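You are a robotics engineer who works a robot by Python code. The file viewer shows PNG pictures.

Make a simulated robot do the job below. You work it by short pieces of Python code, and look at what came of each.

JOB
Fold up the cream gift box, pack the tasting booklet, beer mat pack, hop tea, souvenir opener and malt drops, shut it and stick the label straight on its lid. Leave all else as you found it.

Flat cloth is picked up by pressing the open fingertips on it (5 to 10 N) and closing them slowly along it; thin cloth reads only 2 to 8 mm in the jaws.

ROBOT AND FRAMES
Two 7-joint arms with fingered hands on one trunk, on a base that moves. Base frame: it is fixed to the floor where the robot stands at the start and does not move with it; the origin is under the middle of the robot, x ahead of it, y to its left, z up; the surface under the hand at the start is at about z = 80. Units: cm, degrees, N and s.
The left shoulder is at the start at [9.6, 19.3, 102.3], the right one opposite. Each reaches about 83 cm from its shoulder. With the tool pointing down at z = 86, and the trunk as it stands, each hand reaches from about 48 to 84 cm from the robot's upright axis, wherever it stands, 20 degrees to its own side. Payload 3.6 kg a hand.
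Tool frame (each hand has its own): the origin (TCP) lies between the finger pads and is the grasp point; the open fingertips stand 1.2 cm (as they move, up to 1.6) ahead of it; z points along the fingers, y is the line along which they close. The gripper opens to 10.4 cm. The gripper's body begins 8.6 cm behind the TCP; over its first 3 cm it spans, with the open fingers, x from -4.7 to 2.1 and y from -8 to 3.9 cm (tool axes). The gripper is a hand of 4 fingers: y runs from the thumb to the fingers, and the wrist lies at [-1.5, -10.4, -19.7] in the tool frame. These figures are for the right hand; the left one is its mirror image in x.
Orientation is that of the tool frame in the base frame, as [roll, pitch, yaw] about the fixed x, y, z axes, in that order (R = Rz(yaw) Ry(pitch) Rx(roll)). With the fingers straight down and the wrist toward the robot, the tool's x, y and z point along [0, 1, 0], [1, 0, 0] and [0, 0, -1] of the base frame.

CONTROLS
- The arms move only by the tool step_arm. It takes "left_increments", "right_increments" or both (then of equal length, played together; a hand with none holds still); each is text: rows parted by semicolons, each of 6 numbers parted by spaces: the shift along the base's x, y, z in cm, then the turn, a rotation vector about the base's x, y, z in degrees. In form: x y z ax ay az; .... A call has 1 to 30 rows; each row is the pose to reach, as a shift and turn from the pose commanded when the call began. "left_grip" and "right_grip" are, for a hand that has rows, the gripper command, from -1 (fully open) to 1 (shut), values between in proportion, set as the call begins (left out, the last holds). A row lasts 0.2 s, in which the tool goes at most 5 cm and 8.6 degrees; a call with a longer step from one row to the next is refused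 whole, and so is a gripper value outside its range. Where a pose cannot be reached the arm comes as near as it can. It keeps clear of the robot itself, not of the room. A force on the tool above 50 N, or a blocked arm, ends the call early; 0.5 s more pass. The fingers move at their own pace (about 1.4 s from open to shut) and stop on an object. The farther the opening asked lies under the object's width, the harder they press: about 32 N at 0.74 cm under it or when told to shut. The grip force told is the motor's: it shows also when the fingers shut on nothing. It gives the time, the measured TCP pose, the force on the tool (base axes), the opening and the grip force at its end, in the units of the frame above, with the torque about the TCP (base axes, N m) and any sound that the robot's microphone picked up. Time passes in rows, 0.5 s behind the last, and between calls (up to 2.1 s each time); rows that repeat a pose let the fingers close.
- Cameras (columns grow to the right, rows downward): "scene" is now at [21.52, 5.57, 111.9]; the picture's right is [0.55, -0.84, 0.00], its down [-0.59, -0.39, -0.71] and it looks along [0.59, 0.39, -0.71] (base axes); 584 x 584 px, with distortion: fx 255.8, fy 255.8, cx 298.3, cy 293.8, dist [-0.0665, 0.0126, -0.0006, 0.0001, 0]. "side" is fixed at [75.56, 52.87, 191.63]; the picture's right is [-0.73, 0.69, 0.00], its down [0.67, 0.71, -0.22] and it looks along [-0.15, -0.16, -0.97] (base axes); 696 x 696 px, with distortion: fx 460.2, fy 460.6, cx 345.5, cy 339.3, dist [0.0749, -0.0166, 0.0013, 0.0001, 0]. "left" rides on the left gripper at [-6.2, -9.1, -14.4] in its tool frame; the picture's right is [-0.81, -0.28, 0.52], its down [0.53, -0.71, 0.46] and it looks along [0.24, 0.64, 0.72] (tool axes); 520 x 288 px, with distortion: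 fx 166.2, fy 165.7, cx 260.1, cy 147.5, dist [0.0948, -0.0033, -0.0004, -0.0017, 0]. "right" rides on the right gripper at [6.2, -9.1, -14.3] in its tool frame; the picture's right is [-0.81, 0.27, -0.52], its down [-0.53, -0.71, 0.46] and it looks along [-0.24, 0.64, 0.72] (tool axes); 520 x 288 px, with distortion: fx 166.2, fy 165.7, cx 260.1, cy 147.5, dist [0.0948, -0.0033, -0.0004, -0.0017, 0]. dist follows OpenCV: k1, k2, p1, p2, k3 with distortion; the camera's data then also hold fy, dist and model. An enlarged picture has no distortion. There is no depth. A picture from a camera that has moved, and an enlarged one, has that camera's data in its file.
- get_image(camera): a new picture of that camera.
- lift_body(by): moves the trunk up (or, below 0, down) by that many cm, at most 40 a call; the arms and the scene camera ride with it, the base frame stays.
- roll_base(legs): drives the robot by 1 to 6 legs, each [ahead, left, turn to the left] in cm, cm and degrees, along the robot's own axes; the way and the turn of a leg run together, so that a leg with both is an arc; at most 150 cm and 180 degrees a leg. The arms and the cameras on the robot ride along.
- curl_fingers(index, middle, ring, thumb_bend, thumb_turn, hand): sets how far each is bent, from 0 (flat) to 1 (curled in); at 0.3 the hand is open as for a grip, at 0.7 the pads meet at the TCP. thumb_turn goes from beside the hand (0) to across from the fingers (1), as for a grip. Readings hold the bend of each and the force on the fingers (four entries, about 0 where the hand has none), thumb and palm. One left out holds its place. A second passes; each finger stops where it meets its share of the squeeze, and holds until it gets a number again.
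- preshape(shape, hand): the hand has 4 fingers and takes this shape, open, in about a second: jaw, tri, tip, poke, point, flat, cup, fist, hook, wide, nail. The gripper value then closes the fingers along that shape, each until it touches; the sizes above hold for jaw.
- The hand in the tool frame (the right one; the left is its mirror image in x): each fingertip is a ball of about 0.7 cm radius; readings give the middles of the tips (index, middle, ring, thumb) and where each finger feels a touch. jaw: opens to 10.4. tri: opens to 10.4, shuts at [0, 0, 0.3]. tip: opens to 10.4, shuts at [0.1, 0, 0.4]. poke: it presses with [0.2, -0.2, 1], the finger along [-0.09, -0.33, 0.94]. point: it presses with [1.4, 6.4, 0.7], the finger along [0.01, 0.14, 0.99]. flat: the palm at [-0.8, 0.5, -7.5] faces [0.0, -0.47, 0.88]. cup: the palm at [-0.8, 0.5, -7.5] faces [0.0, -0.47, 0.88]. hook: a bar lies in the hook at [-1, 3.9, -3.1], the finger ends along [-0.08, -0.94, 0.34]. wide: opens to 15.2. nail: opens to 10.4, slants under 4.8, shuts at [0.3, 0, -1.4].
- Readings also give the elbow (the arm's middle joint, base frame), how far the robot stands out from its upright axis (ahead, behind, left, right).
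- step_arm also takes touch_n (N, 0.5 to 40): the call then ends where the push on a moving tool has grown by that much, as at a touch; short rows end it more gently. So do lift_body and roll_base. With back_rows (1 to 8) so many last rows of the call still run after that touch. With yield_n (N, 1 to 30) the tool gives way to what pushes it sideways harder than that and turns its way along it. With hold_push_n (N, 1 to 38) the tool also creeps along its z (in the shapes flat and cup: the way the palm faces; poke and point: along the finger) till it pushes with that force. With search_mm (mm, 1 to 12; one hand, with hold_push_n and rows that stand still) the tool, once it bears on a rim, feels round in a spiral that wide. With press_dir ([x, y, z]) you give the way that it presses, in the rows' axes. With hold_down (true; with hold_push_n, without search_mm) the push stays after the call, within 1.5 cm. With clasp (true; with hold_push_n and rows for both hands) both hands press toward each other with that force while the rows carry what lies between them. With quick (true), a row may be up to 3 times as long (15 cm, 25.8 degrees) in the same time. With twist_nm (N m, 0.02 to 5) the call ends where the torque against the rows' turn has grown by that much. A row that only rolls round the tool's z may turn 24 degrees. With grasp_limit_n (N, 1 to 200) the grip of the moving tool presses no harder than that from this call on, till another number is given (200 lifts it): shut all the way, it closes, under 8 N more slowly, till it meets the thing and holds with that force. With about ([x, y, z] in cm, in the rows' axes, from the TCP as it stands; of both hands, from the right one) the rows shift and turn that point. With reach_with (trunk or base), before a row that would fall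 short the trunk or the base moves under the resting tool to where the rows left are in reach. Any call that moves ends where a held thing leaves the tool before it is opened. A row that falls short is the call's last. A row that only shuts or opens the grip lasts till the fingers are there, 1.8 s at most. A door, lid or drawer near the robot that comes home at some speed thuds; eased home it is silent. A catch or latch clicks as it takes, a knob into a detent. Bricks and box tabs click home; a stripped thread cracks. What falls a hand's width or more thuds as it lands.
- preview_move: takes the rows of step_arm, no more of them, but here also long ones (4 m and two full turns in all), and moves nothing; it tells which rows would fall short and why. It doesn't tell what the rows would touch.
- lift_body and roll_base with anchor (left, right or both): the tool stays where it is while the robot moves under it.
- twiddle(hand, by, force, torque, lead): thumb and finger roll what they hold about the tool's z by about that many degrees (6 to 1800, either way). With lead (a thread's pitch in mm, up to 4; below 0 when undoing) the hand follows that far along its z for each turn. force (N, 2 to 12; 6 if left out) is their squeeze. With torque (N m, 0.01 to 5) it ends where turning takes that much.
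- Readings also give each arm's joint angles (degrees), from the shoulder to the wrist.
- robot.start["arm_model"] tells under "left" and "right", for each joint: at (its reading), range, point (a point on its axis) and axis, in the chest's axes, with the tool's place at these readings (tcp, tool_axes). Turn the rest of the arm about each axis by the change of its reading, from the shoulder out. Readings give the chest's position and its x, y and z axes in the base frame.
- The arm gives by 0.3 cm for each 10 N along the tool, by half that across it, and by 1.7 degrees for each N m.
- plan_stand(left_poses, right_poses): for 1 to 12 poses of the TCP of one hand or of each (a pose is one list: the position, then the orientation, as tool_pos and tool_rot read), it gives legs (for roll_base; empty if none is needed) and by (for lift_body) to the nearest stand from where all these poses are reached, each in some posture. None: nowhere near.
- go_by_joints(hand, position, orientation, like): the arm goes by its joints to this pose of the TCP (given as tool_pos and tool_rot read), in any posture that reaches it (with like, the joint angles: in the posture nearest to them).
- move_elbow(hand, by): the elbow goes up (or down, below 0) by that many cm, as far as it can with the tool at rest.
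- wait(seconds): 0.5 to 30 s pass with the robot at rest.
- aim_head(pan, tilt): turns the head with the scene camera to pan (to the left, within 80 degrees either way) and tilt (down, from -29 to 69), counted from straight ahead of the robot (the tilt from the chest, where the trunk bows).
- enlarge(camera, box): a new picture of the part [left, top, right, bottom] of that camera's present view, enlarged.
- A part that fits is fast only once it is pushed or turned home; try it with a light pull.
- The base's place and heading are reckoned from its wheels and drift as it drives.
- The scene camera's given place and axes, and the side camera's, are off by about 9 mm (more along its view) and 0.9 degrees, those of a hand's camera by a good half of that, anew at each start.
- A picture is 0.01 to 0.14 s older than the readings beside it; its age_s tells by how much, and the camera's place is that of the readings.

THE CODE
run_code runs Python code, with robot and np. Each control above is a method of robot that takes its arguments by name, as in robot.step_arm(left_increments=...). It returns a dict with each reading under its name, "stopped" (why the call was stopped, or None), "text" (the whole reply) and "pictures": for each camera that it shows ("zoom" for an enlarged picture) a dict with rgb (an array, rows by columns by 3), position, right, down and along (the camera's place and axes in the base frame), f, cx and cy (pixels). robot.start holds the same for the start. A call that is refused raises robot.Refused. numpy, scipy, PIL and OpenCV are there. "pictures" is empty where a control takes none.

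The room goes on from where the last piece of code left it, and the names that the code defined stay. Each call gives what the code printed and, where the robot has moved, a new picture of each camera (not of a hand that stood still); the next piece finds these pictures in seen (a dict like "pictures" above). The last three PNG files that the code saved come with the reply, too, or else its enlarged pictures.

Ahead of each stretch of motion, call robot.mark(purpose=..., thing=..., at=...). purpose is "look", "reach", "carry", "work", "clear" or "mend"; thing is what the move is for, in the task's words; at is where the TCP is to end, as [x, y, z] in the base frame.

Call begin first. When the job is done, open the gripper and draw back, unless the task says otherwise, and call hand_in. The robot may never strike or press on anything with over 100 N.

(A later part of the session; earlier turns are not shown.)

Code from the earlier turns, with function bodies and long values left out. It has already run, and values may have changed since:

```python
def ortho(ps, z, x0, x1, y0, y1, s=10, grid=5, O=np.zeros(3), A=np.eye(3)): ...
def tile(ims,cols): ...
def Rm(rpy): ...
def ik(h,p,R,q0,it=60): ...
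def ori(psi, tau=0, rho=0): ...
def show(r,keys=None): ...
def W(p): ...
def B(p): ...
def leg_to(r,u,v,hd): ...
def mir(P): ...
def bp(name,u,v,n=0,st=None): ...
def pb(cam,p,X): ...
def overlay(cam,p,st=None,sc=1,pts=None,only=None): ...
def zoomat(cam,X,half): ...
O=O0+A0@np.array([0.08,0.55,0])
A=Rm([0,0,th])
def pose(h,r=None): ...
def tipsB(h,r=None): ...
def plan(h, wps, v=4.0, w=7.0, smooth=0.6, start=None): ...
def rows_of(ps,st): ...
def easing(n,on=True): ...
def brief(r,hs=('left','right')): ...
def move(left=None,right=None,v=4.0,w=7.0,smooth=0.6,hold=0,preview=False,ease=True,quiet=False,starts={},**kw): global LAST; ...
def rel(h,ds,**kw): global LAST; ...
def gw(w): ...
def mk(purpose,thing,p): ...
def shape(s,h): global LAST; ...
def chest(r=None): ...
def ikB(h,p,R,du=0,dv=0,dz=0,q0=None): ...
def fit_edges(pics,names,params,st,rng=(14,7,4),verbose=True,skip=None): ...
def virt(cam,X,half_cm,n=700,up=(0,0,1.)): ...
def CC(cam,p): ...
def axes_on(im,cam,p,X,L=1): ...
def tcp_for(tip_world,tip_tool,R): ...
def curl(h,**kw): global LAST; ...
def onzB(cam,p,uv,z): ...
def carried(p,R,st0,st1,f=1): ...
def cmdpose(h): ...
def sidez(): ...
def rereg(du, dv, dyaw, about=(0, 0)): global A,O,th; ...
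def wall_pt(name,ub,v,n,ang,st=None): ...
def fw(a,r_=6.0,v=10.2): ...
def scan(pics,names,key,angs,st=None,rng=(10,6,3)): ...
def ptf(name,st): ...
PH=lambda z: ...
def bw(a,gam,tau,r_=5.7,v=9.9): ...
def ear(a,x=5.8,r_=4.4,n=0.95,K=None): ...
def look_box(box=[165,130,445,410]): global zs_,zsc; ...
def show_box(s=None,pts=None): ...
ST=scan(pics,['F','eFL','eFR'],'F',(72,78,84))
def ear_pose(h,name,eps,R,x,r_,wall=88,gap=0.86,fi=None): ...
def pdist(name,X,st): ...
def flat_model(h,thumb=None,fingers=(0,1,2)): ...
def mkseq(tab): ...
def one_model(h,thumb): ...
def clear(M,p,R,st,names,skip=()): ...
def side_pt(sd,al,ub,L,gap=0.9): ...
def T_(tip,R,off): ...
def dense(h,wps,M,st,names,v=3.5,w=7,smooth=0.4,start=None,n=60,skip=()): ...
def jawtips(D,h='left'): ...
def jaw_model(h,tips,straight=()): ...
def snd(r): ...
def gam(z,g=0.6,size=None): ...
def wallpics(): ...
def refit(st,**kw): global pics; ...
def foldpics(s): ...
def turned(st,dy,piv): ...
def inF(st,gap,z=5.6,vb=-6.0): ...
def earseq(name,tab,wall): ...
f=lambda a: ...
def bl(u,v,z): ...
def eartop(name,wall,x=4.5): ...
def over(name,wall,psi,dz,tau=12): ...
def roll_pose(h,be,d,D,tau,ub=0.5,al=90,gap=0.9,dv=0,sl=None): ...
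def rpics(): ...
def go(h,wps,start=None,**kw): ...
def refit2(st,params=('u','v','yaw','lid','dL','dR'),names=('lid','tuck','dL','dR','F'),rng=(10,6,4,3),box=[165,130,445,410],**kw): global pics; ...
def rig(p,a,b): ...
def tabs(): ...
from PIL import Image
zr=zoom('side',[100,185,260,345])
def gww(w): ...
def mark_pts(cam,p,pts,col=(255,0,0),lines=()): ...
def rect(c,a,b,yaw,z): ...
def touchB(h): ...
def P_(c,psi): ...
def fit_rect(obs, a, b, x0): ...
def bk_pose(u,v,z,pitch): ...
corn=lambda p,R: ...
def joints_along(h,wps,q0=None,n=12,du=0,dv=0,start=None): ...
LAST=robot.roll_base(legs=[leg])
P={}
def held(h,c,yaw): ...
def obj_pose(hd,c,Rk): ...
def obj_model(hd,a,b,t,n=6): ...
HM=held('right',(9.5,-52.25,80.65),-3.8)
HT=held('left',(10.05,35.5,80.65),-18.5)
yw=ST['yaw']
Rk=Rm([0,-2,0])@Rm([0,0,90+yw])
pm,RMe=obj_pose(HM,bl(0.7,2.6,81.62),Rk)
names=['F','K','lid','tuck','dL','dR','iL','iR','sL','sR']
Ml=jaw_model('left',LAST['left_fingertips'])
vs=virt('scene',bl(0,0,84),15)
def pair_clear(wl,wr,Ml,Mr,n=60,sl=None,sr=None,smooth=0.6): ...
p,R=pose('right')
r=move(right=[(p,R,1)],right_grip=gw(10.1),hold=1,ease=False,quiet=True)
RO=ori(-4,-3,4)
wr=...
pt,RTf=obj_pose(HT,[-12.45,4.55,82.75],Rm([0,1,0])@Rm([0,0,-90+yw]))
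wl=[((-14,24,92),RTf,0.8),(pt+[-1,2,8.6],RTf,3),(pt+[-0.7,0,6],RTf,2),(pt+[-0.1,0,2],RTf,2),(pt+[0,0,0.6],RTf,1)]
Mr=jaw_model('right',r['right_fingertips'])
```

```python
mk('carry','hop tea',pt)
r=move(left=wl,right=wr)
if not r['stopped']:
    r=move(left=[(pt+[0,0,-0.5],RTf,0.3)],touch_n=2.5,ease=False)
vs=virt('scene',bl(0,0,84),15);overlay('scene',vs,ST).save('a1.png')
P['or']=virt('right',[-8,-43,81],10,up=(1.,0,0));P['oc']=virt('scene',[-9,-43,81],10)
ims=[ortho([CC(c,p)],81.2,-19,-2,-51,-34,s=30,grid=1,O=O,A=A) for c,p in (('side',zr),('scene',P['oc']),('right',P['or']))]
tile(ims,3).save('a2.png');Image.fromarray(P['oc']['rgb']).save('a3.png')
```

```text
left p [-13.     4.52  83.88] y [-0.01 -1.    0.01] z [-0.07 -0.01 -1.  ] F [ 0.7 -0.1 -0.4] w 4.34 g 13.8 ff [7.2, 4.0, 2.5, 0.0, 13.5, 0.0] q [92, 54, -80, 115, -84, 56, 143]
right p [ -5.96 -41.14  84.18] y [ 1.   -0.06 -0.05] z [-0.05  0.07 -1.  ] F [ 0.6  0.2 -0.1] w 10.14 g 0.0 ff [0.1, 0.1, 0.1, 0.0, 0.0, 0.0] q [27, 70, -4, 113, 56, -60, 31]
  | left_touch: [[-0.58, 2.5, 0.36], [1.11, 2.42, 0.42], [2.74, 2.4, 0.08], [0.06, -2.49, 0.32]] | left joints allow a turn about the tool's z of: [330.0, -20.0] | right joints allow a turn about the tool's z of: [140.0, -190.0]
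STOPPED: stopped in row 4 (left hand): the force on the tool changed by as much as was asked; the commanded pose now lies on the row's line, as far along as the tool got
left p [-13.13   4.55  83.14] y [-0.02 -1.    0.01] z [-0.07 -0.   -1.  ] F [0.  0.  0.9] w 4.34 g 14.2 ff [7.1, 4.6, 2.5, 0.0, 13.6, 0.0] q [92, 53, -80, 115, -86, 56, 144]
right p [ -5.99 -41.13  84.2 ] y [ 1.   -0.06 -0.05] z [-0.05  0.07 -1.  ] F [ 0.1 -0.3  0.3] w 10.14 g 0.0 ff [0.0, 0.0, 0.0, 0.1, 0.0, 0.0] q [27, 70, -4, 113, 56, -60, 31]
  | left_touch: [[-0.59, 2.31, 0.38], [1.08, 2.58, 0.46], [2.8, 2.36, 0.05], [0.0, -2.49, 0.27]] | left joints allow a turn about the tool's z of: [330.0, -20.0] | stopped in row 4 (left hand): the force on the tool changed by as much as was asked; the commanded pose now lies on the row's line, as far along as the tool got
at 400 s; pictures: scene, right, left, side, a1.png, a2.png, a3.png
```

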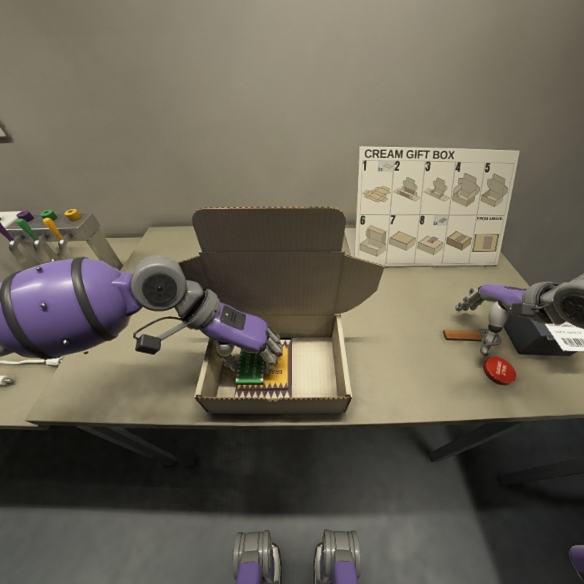

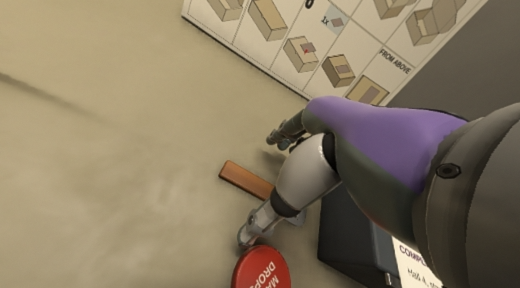

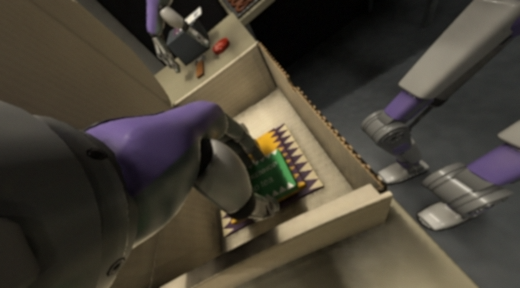

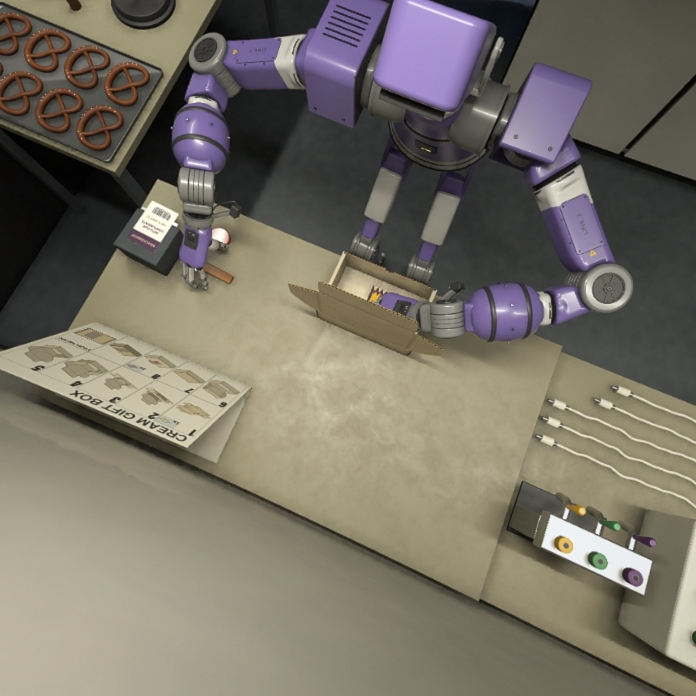

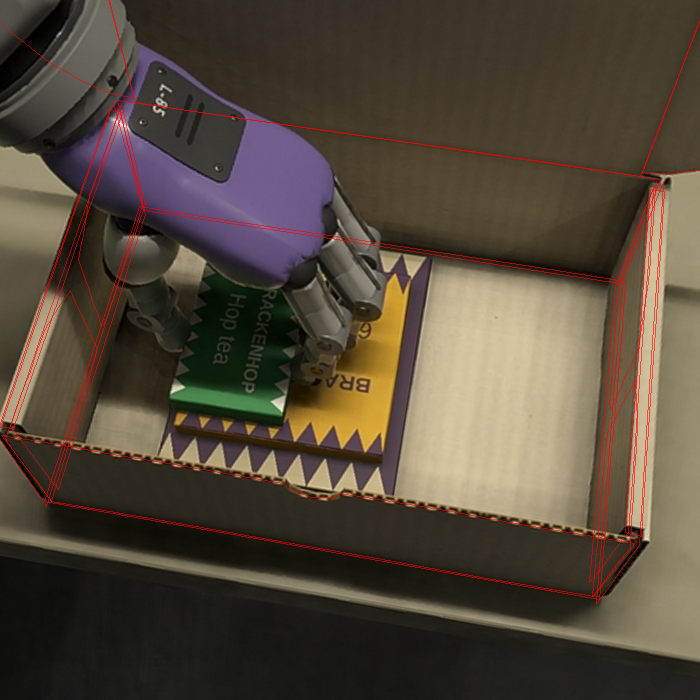

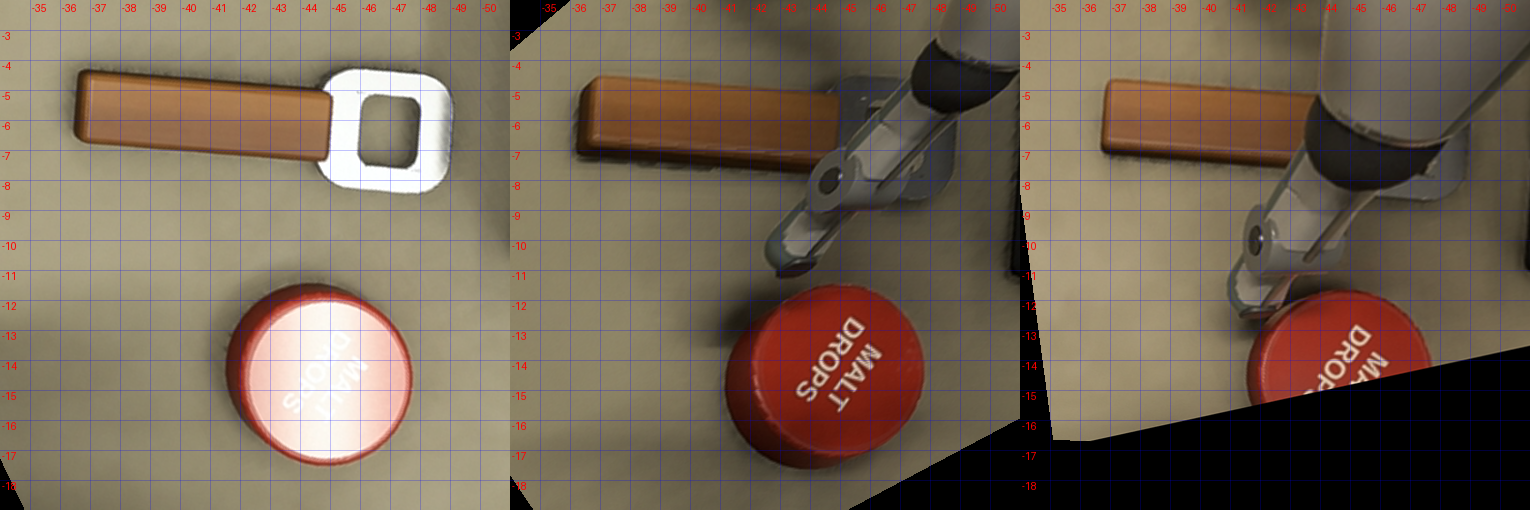

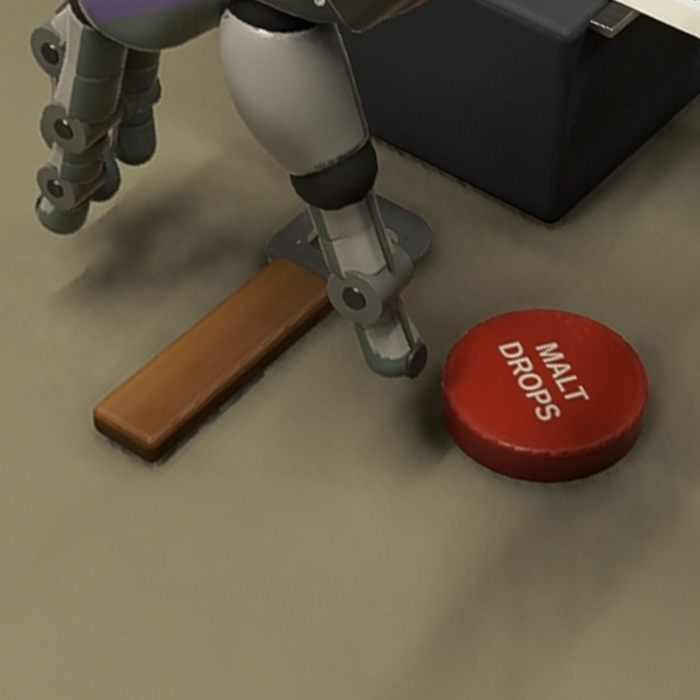

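```python
mk('reach','souvenir opener',[-6.08,-41.3,81.15])
RO=ori(-4,0.6,4)
p,R=pose('left')
r=move(left=[(p,R,1)],right=[((-6.08,-41.3,83.9),RO,1)],left_grip=gww(5.9),right_grip=gw(4.0),hold=2,ease=False,quiet=True);print(r['left_gripper_width'],r['left_finger forces'],r['right_gripper_width'])
wl=[(p+[-0.2,0,2.5],R,2.5),(p+[-1.2,0.5,9],R),((-16,18,96),ori(-93)),((-16,24,98),ori(-95))]
dense('left',wl,jaw_model('left',r['left_fingertips']),ST,names)
r=move(left=wl,right=[((-6.08,-41.3,81.7),RO,1)])
r=move(right=[((-6.08,-41.3,80.95),RO,0.25)],touch_n=2,ease=False)
print(np.round((tipsB('right')-[-6.08,-41.3,80.05])@Rm([0,0,-4]),2))
```

```text
5.79 [0.1, 0.6, 0.0, 0.1, 0.1, 0.1] 5.07
{'F': (5.8, 't0', 0.2), 'K': (3.3, 'palm', 0.0), 'lid': (1.8, 'wrist', 0.0), 'tuck': (2.5, 'wrist', 0.0), 'dL': (0.7, 'wrist', 0.0), 'dR': (10.7, 'c2', 0.02), 'iL': (1.1, 'thumb', 0.0), 'iR': (9.5, 'c1', 0.0), 'sL': (1.1, 'thumb', 0.0), 'sR': (9.5, 'c1', 0.03)}
left p [-15.98  23.62  98.17] y [-0.08 -1.    0.  ] z [-0. -0. -1.] F [ 0.4  0.  -0.1] w 5.95 g 0.1 ff [0.0, 0.0, 0.0, 0.1, 0.0, 0.0] q [99, 85, -63, 117, -56, 79, 116]
right p [ -6.1  -41.21  81.78] y [ 1.   -0.07  0.01] z [ 0.01  0.06 -1.  ] F [-0.   0.9  0.5] w 4.03 g 0.1 ff [0.0, 0.1, 0.0, 0.1, 0.0, 0.0] q [21, 68, -2, 114, 50, -55, 33]
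  | left joints allow a turn about the tool's z of: [190.0, -50.0] | right joints allow a turn about the tool's z of: [140.0, -190.0]
STOPPED: stopped in row 4 (right hand): the force on the tool changed by as much as was asked; the commanded pose now lies on the row's line, as far along as the tool got
left p [-16.    23.57  98.14] y [-0.08 -1.   -0.  ] z [-0.  0. -1.] F [-0.3  0.3 -0.1] w 5.95 g 0.2 ff [0.1, 0.0, 0.0, 0.1, 0.1, 0.0] q [99, 85, -63, 117, -56, 79, 116]
right p [ -6.08 -41.15  81.24] y [ 1.   -0.06  0.02] z [ 0.02  0.07 -1.  ] F [-0.4 -0.1  1.7] w 3.99 g 0.1 ff [0.1, 1.2, 0.0, 0.0, 0.0, 0.0] q [20, 67, -2, 113, 50, -53, 32]
  | right_touch: [-, [-1.59, 2.43, 1.13], -, -] | right joints allow a turn about the tool's z of: [140.0, -190.0] | stopped in row 4 (right hand): the force on the tool changed by as much as was asked; the commanded pose now lies on the row's line, as far along as the tool got
[[ 2.63  0.73  0.85]
 [ 2.69 -0.87  0.75]
 [ 2.86 -2.55  0.9 ]
 [-2.84  0.18  0.84]]
at 405 s; pictures: scene, right, left, side
```

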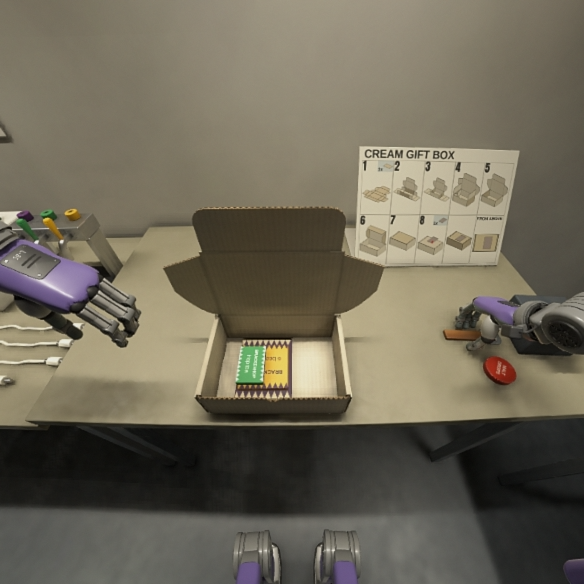

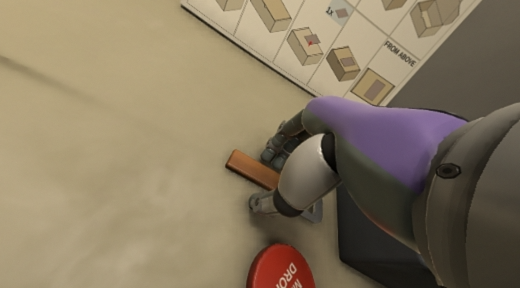

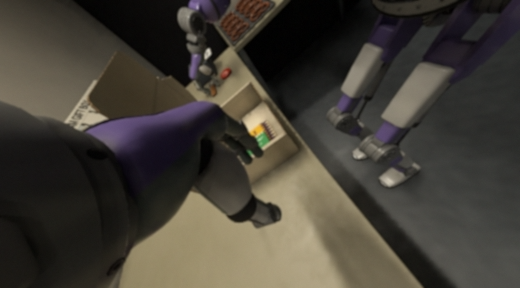

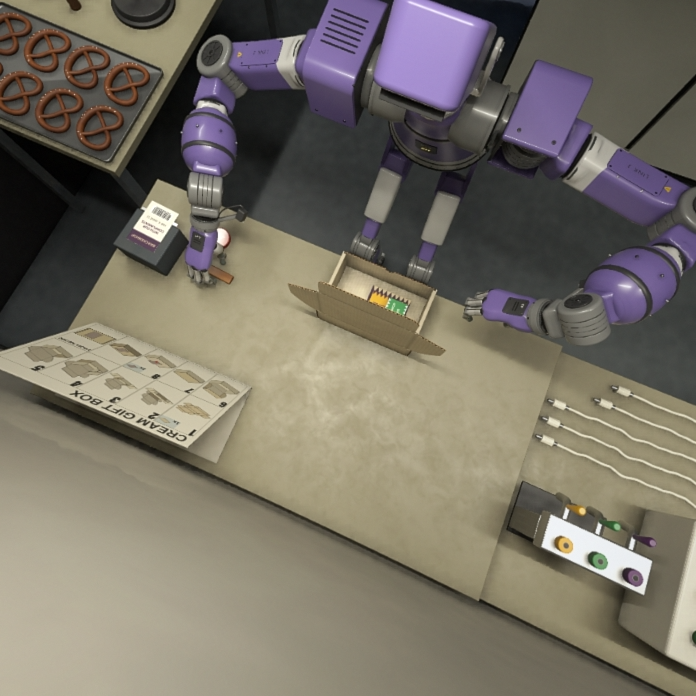

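```python
r=move(right=[((-6.08,-41.25,81.12),RO,1)],right_grip=gw(0.8),grasp_limit_n=14,hold=4,ease=False)
touchB('right');print(np.round((tipsB('right')-[-6.08,-41.3,80.05])@Rm([0,0,-4]),2))
a=virt('scene',[-6,-42,81],8);mark_pts('scene',a,tipsB('right')).save('a1.png')
```

```text
left p [-15.99  23.59  98.14] y [-0.08 -1.   -0.  ] z [-0.  0. -1.] F [-0.1  0.   0. ] w 5.95 g 0.0 ff [0.1, 0.1, 0.0, 0.1, 0.1, 0.0] q [99, 85, -63, 117, -56, 79, 116]
right p [ -6.08 -41.5   81.14] y [ 1.   -0.07  0.01] z [ 0.01  0.07 -1.  ] F [ 1.1 -0.6  2.3] w 2.12 g 13.5 ff [8.1, 5.9, 1.3, 0.1, 12.8, 0.0] q [21, 67, -2, 113, 50, -54, 32]
  | left_mean force: [0.05, 0.1, -0.06] | right_mean force: [0.36, 0.53, 2.77] | right_touch: [[0.65, 1.29, 0.35], [-1.17, 1.17, 0.58], [-2.71, 0.98, -0.04], [0.12, -1.24, 0.29]] | right joints allow a turn about the tool's z of: [140.0, -190.0]
0 [ -4.74 -40.93  80.85] from tip centre [-0.38  0.16  0.13]
1 [ -4.99 -42.71  80.49] from tip centre [-0.53 -0.04 -0.27]
2 [ -5.3  -44.27  81.  ] from tip centre [-0.55 -0.04  0.02]
3 [ -7.31 -41.27  80.85] from tip centre [0.48 0.02 0.02]
[[ 1.7   0.33  0.67]
 [ 1.71 -1.25  0.71]
 [ 1.53 -2.83  0.93]
 [-1.71 -0.12  0.78]]
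at 407 s; pictures: scene, right, side, a1.png
```

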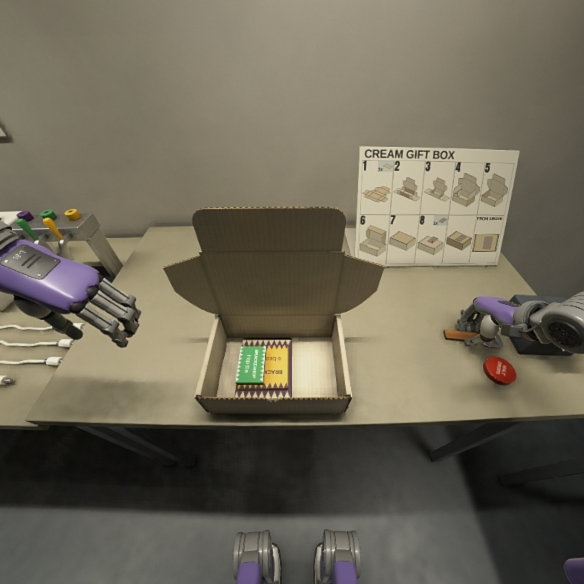

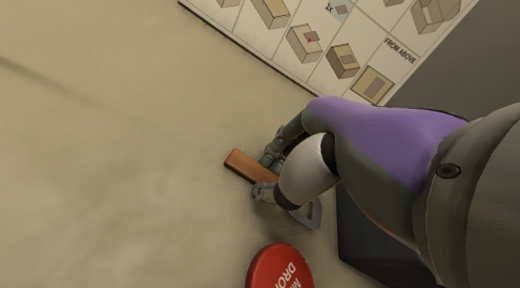

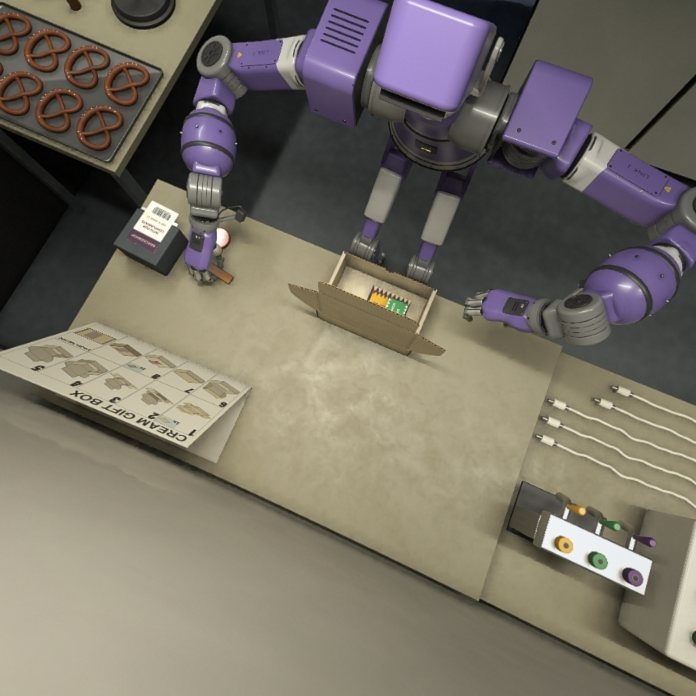

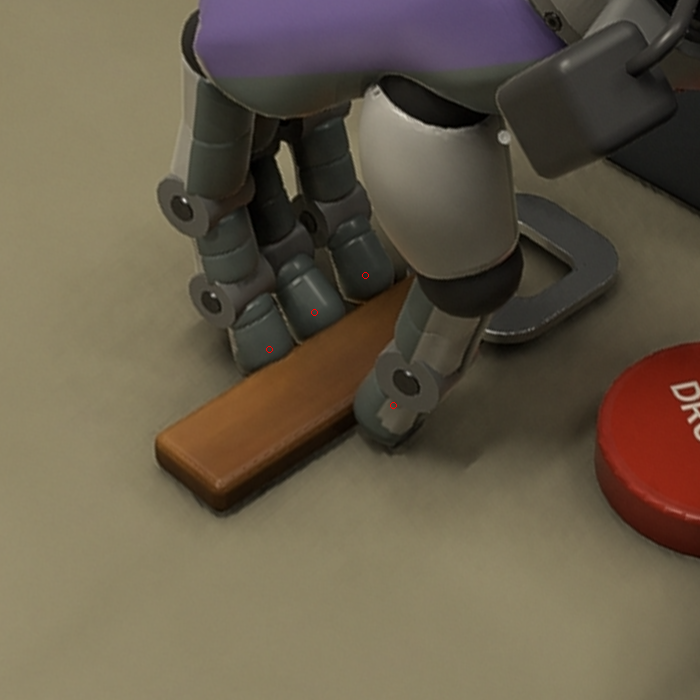

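```python
HO=held('right',(-6.2,-42.85,80.5),-4)
Rk=Rm([-7,0,0])@Rm([0,-1.5,0])@Rm([0,0,90+yw])
po,ROe=obj_pose(HO,(-12.4,-6.9,81.05),Rk);print(po,np.round(ROe,3))
Mr=jaw_model('right',LAST['right_fingertips']);Mo=obj_model(HO,4,12.5,0.9)
p,R=pose('right')
wr=[(p+[0,0,1.5],R,0.8),(p+[-1,1,7],R),((-11,-32,91.5),Rm([0,0,40])@R),((-15.2,-20,92.2),Rm([0,0,-14])@ROe),(po+[-1.0,-1.5,10.6],ROe),(po+[-0.8,0,8],ROe,2.5),(po+[-0.2,0,2.5],ROe,2.5),(po+[0,0,0.6],ROe,1.2)]
dense('right',wr,Mr,ST,names+['tab'],n=80);dense('right',wr,Mo,ST,names,n=80)
print(clear(Mr,po,ROe,ST,names+['tab']));print(np.round(np.array(LAST['right_fingertips'])@ROe.T+po,2))
move(right=wr,preview=True)
```

```text
[-13.76703551  -6.78432508  81.64475831] [[-0.999  0.017 -0.043]
 [ 0.022  0.993 -0.114]
 [ 0.041 -0.114 -0.993]]
{'F': (5.2, 'palm', 0.99), 'K': (3.6, 'palm', 1.0), 'lid': (2.5, 'wrist', 0.99), 'tuck': (2.8, 'wrist', 0.97), 'dL': (12.9, 'c2', 0.89), 'dR': (1.8, 'wrist', 1.0), 'iL': (11.5, 'c1', 0.87), 'iR': (1.2, 'thumb', 1.0), 'sL': (11.5, 'c1', 0.87), 'sR': (1.2, 'thumb', 1.0), 'tab': (-0.4, 'thumb', 0.0)}
{'F': (1.7, 'obj', 0.84), 'K': (0.6, 'obj', 0.99), 'lid': (1.6, 'obj', 0.85), 'tuck': (11.2, 'obj', 0.77), 'dL': (15.3, 'obj', 0.86), 'dR': (1.9, 'obj', 0.68), 'iL': (15.6, 'obj', 0.89), 'iR': (2.4, 'obj', 0.71), 'sL': (15.7, 'obj', 0.85), 'sR': (2.4, 'obj', 0.71)}
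{'F': '5.1 palm', 'K': '3.5 palm', 'lid': '2.5 wrist', 'tuck': '2.8 wrist', 'dL': '13.3 c2', 'dR': '1.7 wrist', 'iL': '11.5 c1', 'iR': '0.9 thumb', 'sL': '12.3 c1', 'sR': '0.9 thumb', 'tab': '-0.1 t0'}
[[-14.27  -5.16  81.01]
 [-12.68  -5.16  81.09]
 [-11.11  -5.32  81.37]
 [-13.87  -8.53  81.55]]
24 rows: every row is in reach
right fingertips at the last pose, as now bent (base frame): [[47.0, 30.4, 81.6], [48.5, 31.0, 81.7], [50.1, 31.5, 81.9], [48.7, 27.4, 82.1]]
at 407 s; pictures: scene, side
```

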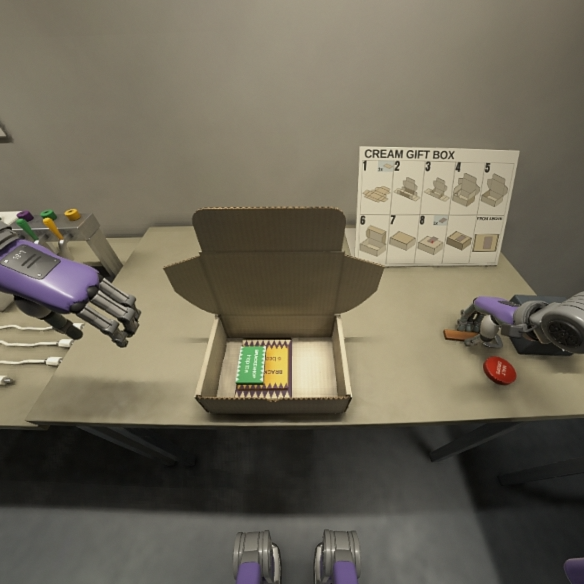

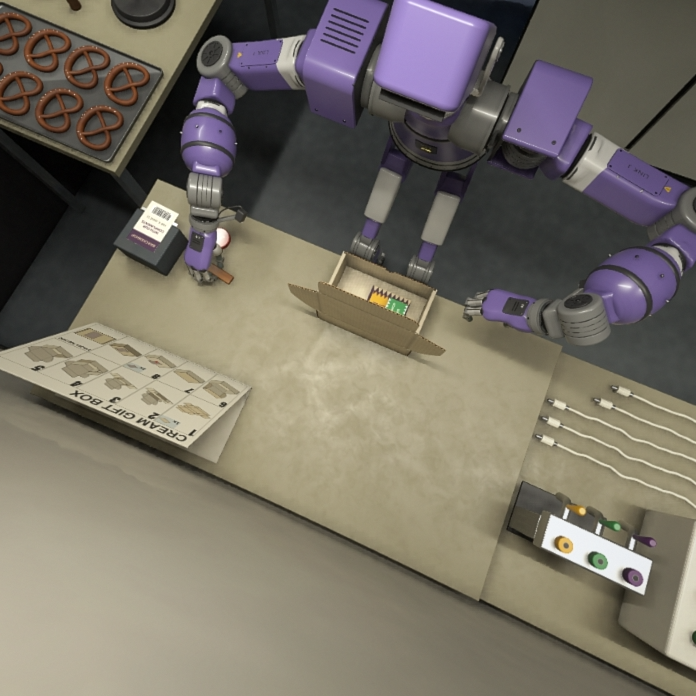

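```python
mk('carry','souvenir opener',po)
r=move(right=wr)
if not r['stopped']:
    r=move(right=[(po+[0,0,-0.4],ROe,0.3)],touch_n=2.5,ease=False)
a=virt('right',[-12.4,-5,81],10,up=(1.,0,0));Image.fromarray(a['rgb']).save('a1.png')
vs=virt('scene',bl(0,0,84),15);overlay('scene',vs,ST).save('a2.png')
```

```text
left p [-15.98  23.57  98.14] y [-0.08 -1.   -0.  ] z [-0.  0. -1.] F [-0.5 -0.6  0.3] w 5.95 g 0.0 ff [0.1, 0.1, 0.1, 0.1, 0.0, 0.1] q [99, 85, -63, 117, -56, 79, 116]
right p [-13.96  -6.7   82.27] y [ 0.02  0.99 -0.11] z [-0.05 -0.11 -0.99] F [-0.2  0.2 -1.2] w 2.11 g 13.8 ff [7.7, 3.9, 1.7, 0.0, 13.1, 0.1] q [67, 33, -51, 116, 68, -84, -25]
  | right_touch: [[0.57, 1.31, 0.33], [-1.12, 1.13, 0.34], [-2.74, 0.98, 0.13], [0.02, -1.22, 0.31]] | right joints allow a turn about the tool's z of: [90.0, -170.0]
STOPPED: stopped in row 4 (right hand): the force on the tool changed by as much as was asked; the commanded pose now lies on the row's line, as far along as the tool got
left p [-15.98  23.56  98.14] y [-0.08 -1.   -0.  ] z [-0.  0. -1.] F [-0.3 -1.1 -0.8] w 5.95 g 0.0 ff [0.0, 0.1, 0.0, 0.0, 0.1, 0.0] q [99, 85, -63, 117, -56, 79, 116]
right p [-13.83  -6.61  81.59] y [ 0.02  0.99 -0.11] z [-0.04 -0.11 -0.99] F [0.1 0.6 0.1] w 2.13 g 13.6 ff [8.6, 4.0, 1.4, 0.0, 13.4, 0.1] q [67, 33, -51, 116, 68, -83, -26]
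  | right_touch: [[0.6, 1.32, 0.41], [-1.09, 1.04, 0.32], [-2.72, 1.03, 0.09], [0.0, -1.26, 0.27]] | right joints allow a turn about the tool's z of: [90.0, -170.0] | stopped in row 4 (right hand): the force on the tool changed by as much as was asked; the commanded pose now lies on the row's line, as far along as the tool got
at 413 s; pictures: scene, right, side, a1.png, a2.png
```

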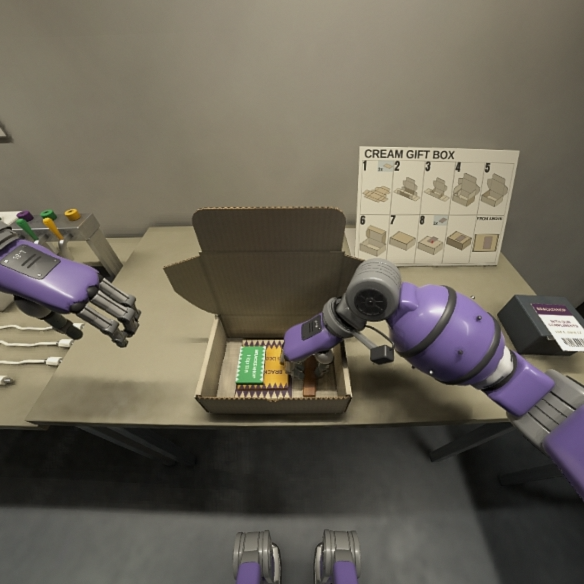

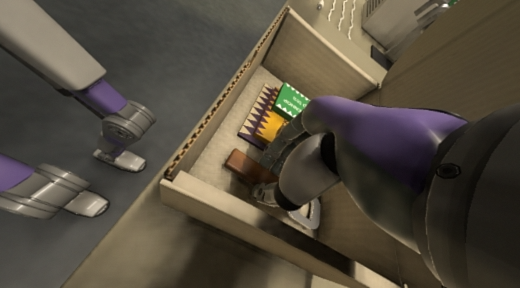

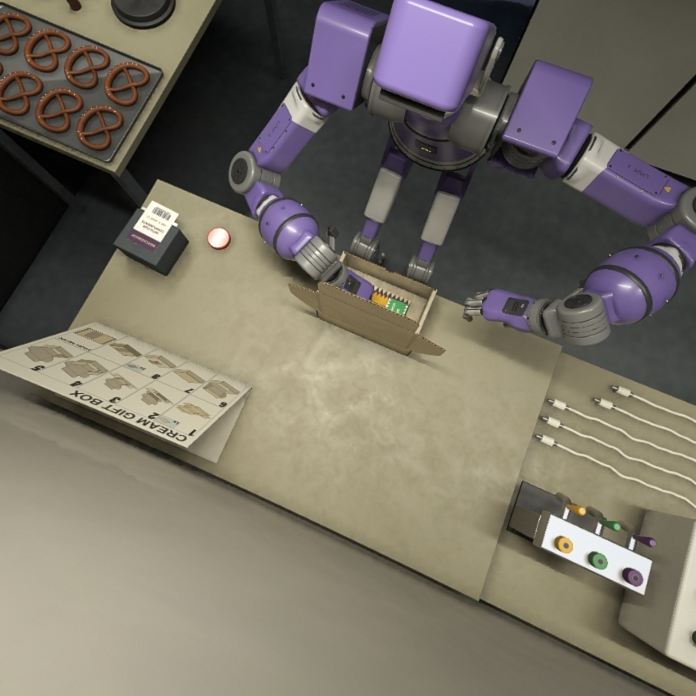

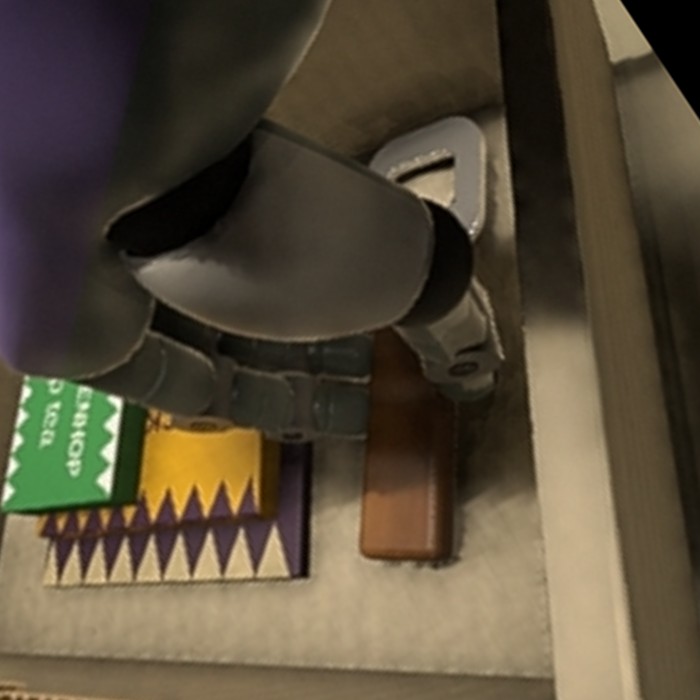

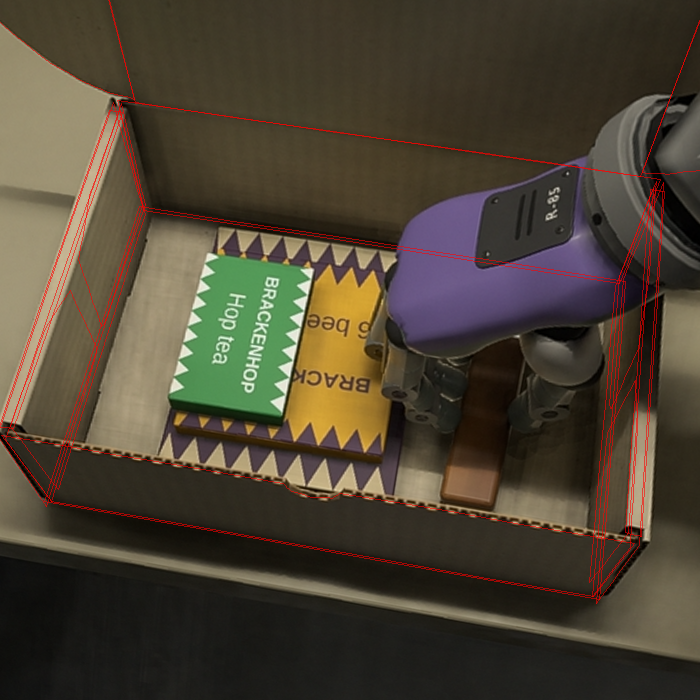

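```python
mk('clear','souvenir opener',po+[-1,0,10])
p,R=pose('right')
r=move(right=[(p,R,1)],right_grip=gw(3.3),hold=1,ease=False,quiet=True);print(r['right_gripper_width'],r['right_finger forces'])
RN=ori(12,0.6,3)
wr=[(p+[0,0.1,3],R,2.5),(p+[-1,0.3,10.5],R),((-16,-20,93),ori(65)),((-15,-36,92),ori(28)),((-14.55,-44,89),RN)]
dense('right',wr,jaw_model('right',r['right_fingertips']),ST,names)
for ps in (10,20,30):
    q,e,mg,pts=ikB('right',(-12.4,-0.9,83.4),ori(ps,0.6,3),q0=LAST['right_joint angles']);print(ps,np.round(q),round(e,2),round(mg))
mk('reach','malt drops',[-14.55,-44.35,81.25])
r=move(right=wr)
P['or']=virt('right',[-14.5,-44.6,81.5],7,up=(1.,0,0));P['oc']=virt('scene',[-14.5,-44.6,81.5],7)
ims=[ortho([CC(c,p)],81.6,-20,-9,-50,-39,s=40,grid=1,O=O,A=A) for c,p in (('side',zr),('scene',P['oc']),('right',P['or']))]
tile(ims,3).save('a1.png')
vs=virt('scene',bl(0,0,82),14);tile([ortho([CC('scene',vs)],z,-22,-4,-13,13,s=28,grid=1,O=O,A=A) for z in (82.15,83.35)],2).save('a2.png')
```

```text
3.38 [2.3, 0.7, 0.0, 0.0, 0.1, 0.0]
{'F': (5.1, 'palm', 0.0), 'K': (3.6, 'palm', 0.0), 'lid': (2.6, 'wrist', 0.0), 'tuck': (2.8, 'wrist', 0.03), 'dL': (12.3, 'c2', 0.07), 'dR': (1.9, 'wrist', 0.0), 'iL': (10.7, 'c1', 0.1), 'iR': (0.9, 'thumb', 0.0), 'sL': (10.7, 'c1', 0.1), 'sR': (0.9, 'thumb', 0.0)}
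10 [  63.   20.  -63.  128.    9. -101.   61.] 0.0 14
20 [ 67.  25. -66. 129.  18. -93.  58.] 0.0 15
30 [ 68.  28. -64. 129.  24. -86.  48.] 0.0 15
left p [-15.99  23.59  98.14] y [-0.08 -1.   -0.  ] z [-0.  0. -1.] F [-0.1  1.   0.3] w 5.95 g 0.1 ff [0.0, 0.0, 0.0, 0.0, 0.0, 0.0] q [99, 85, -63, 117, -56, 79, 116]
right p [-14.44 -43.94  88.77] y [0.98 0.21 0.01] z [-0.    0.06 -1.  ] F [-0.2 -0.6 -0.4] w 3.3 g 0.0 ff [0.0, 0.0, 0.1, 0.0, 0.1, 0.0] q [-1, 55, 40, 122, 72, -72, -4]
  | right joints allow a turn about the tool's z of: [90.0, -180.0]
at 419 s; pictures: scene, right, side, a1.png, a2.png
```

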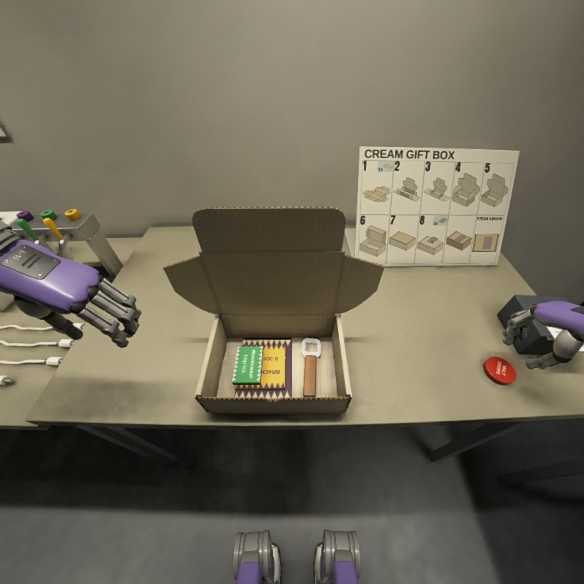

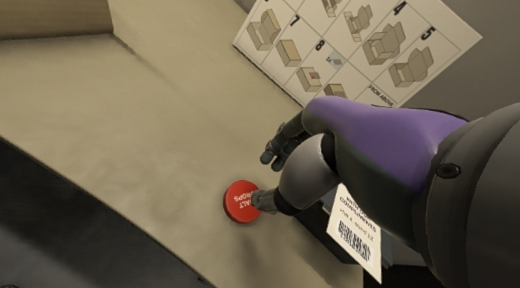

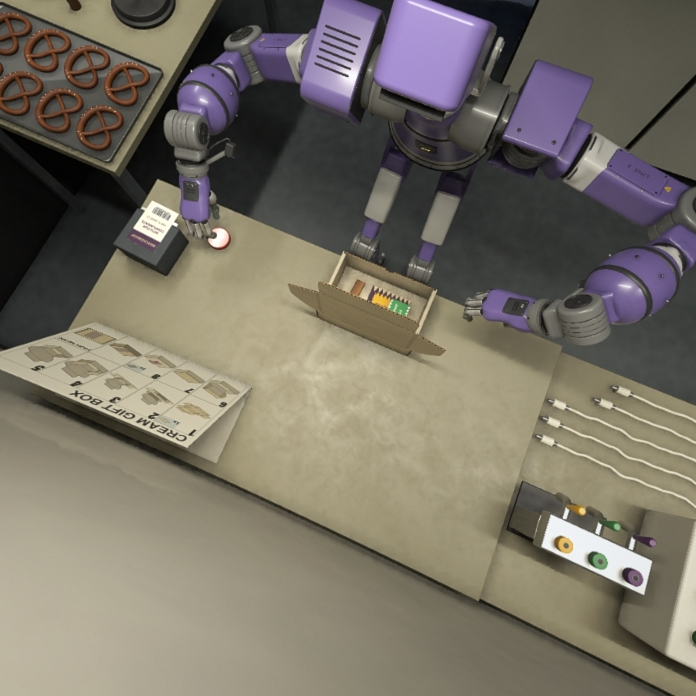

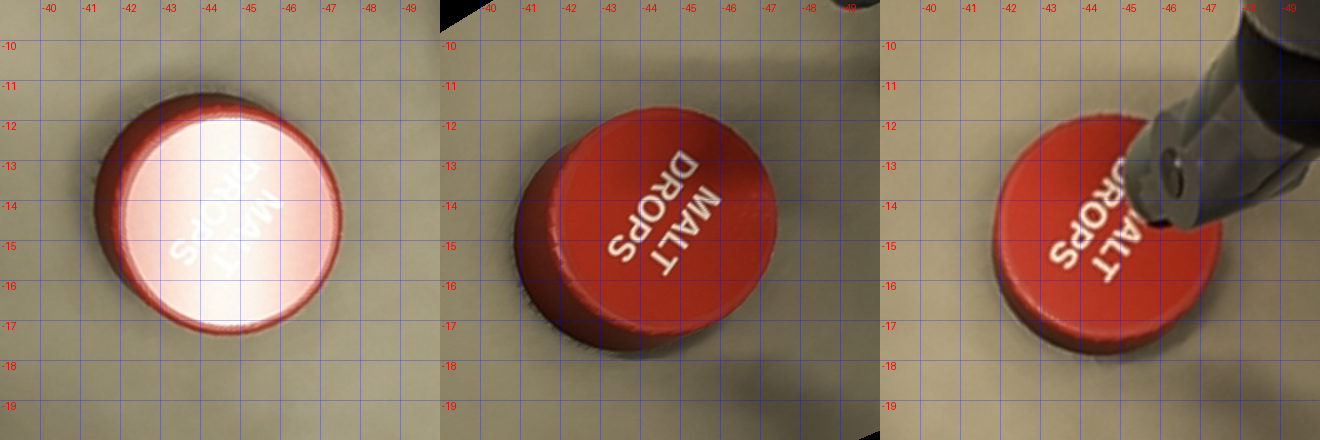

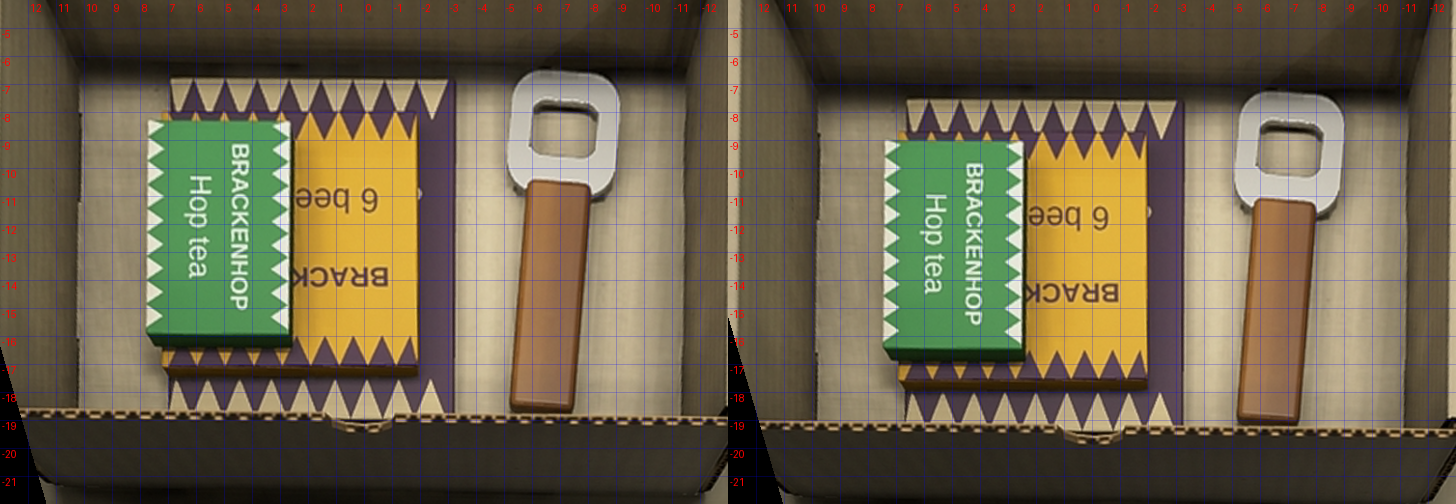

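```python
r=move(right=[((-14.7,-44.35,86),RN,1.0),((-14.7,-44.35,83.2),RN,1.5),((-14.7,-44.35,81.35),RN,1.0)],right_grip=gw(7.4))
print(np.round((tipsB('right')-[-14.65,-44.6,80.05])@Rm([0,0,12]),2))
r=move(right=[((-14.7,-44.35,81.3),RN,1)],right_grip=gw(4.2),grasp_limit_n=12,hold=4,ease=False)
touchB('right')
P['or']=virt('right',[-14.5,-44.6,81.5],7,up=(1.,0,0));P['oc']=virt('scene',[-14.5,-44.6,81.5],7)
ims=[ortho([CC(c,p)],81.6,-20,-9,-50,-39,s=40,grid=1,O=O,A=A) for c,p in (('scene',P['oc']),('right',P['or']))]
tile(ims,2).save('a1.png')
```

```text
left p [-15.98  23.57  98.14] y [-0.08 -1.   -0.  ] z [-0.  0. -1.] F [-0.   0.2  0.1] w 5.95 g 0.1 ff [0.0, 0.0, 0.0, 0.1, 0.1, 0.1] q [99, 85, -63, 117, -56, 79, 116]
right p [-14.72 -44.42  81.56] y [0.98 0.21 0.01] z [-0.01  0.05 -1.  ] F [ 0.6  0.4 -0.1] w 7.24 g 0.0 ff [0.0, 0.0, 0.0, 0.0, 0.0, 0.0] q [-2, 50, 32, 117, 67, -63, -11]
  | right joints allow a turn about the tool's z of: [90.0, -180.0]
[[ 4.35  0.78  1.12]
 [ 4.41 -0.85  1.04]
 [ 4.34 -2.61  1.29]
 [-4.46  0.11  1.22]]
left p [-15.98  23.57  98.14] y [-0.08 -1.   -0.  ] z [-0.  0. -1.] F [ 1.4 -0.2  0.4] w 5.95 g 0.1 ff [0.1, 0.1, 0.1, 0.1, 0.1, 0.1] q [99, 85, -63, 117, -56, 79, 116]
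right p [-14.66 -44.32  81.24] y [0.98 0.2  0.01] z [ 0.    0.06 -1.  ] F [-0.5 -0.3 -0.1] w 4.85 g 12.0 ff [5.6, 5.2, 0.1, 0.0, 10.6, 0.0] q [-2, 49, 32, 117, 66, -63, -10]
  | left_mean force: [-0.02, 0.13, -0.19] | right_mean force: [-0.07, -0.04, -0.06] | right_touch: [[0.51, 2.67, 0.46], [-1.03, 2.91, 0.39], -, [-0.02, -2.73, 0.38]] | right joints allow a turn about the tool's z of: [90.0, -180.0]
0 [-12.15 -43.25  80.85] from tip centre [-0.59 -0.21  0.01]
1 [-11.6  -44.71  80.83] from tip centre [-0.55 -0.03 -0.  ]
3 [-17.33 -44.87  80.82] from tip centre [ 0.5   0.1  -0.09]
at 422 s; pictures: scene, right, side, a1.png
```

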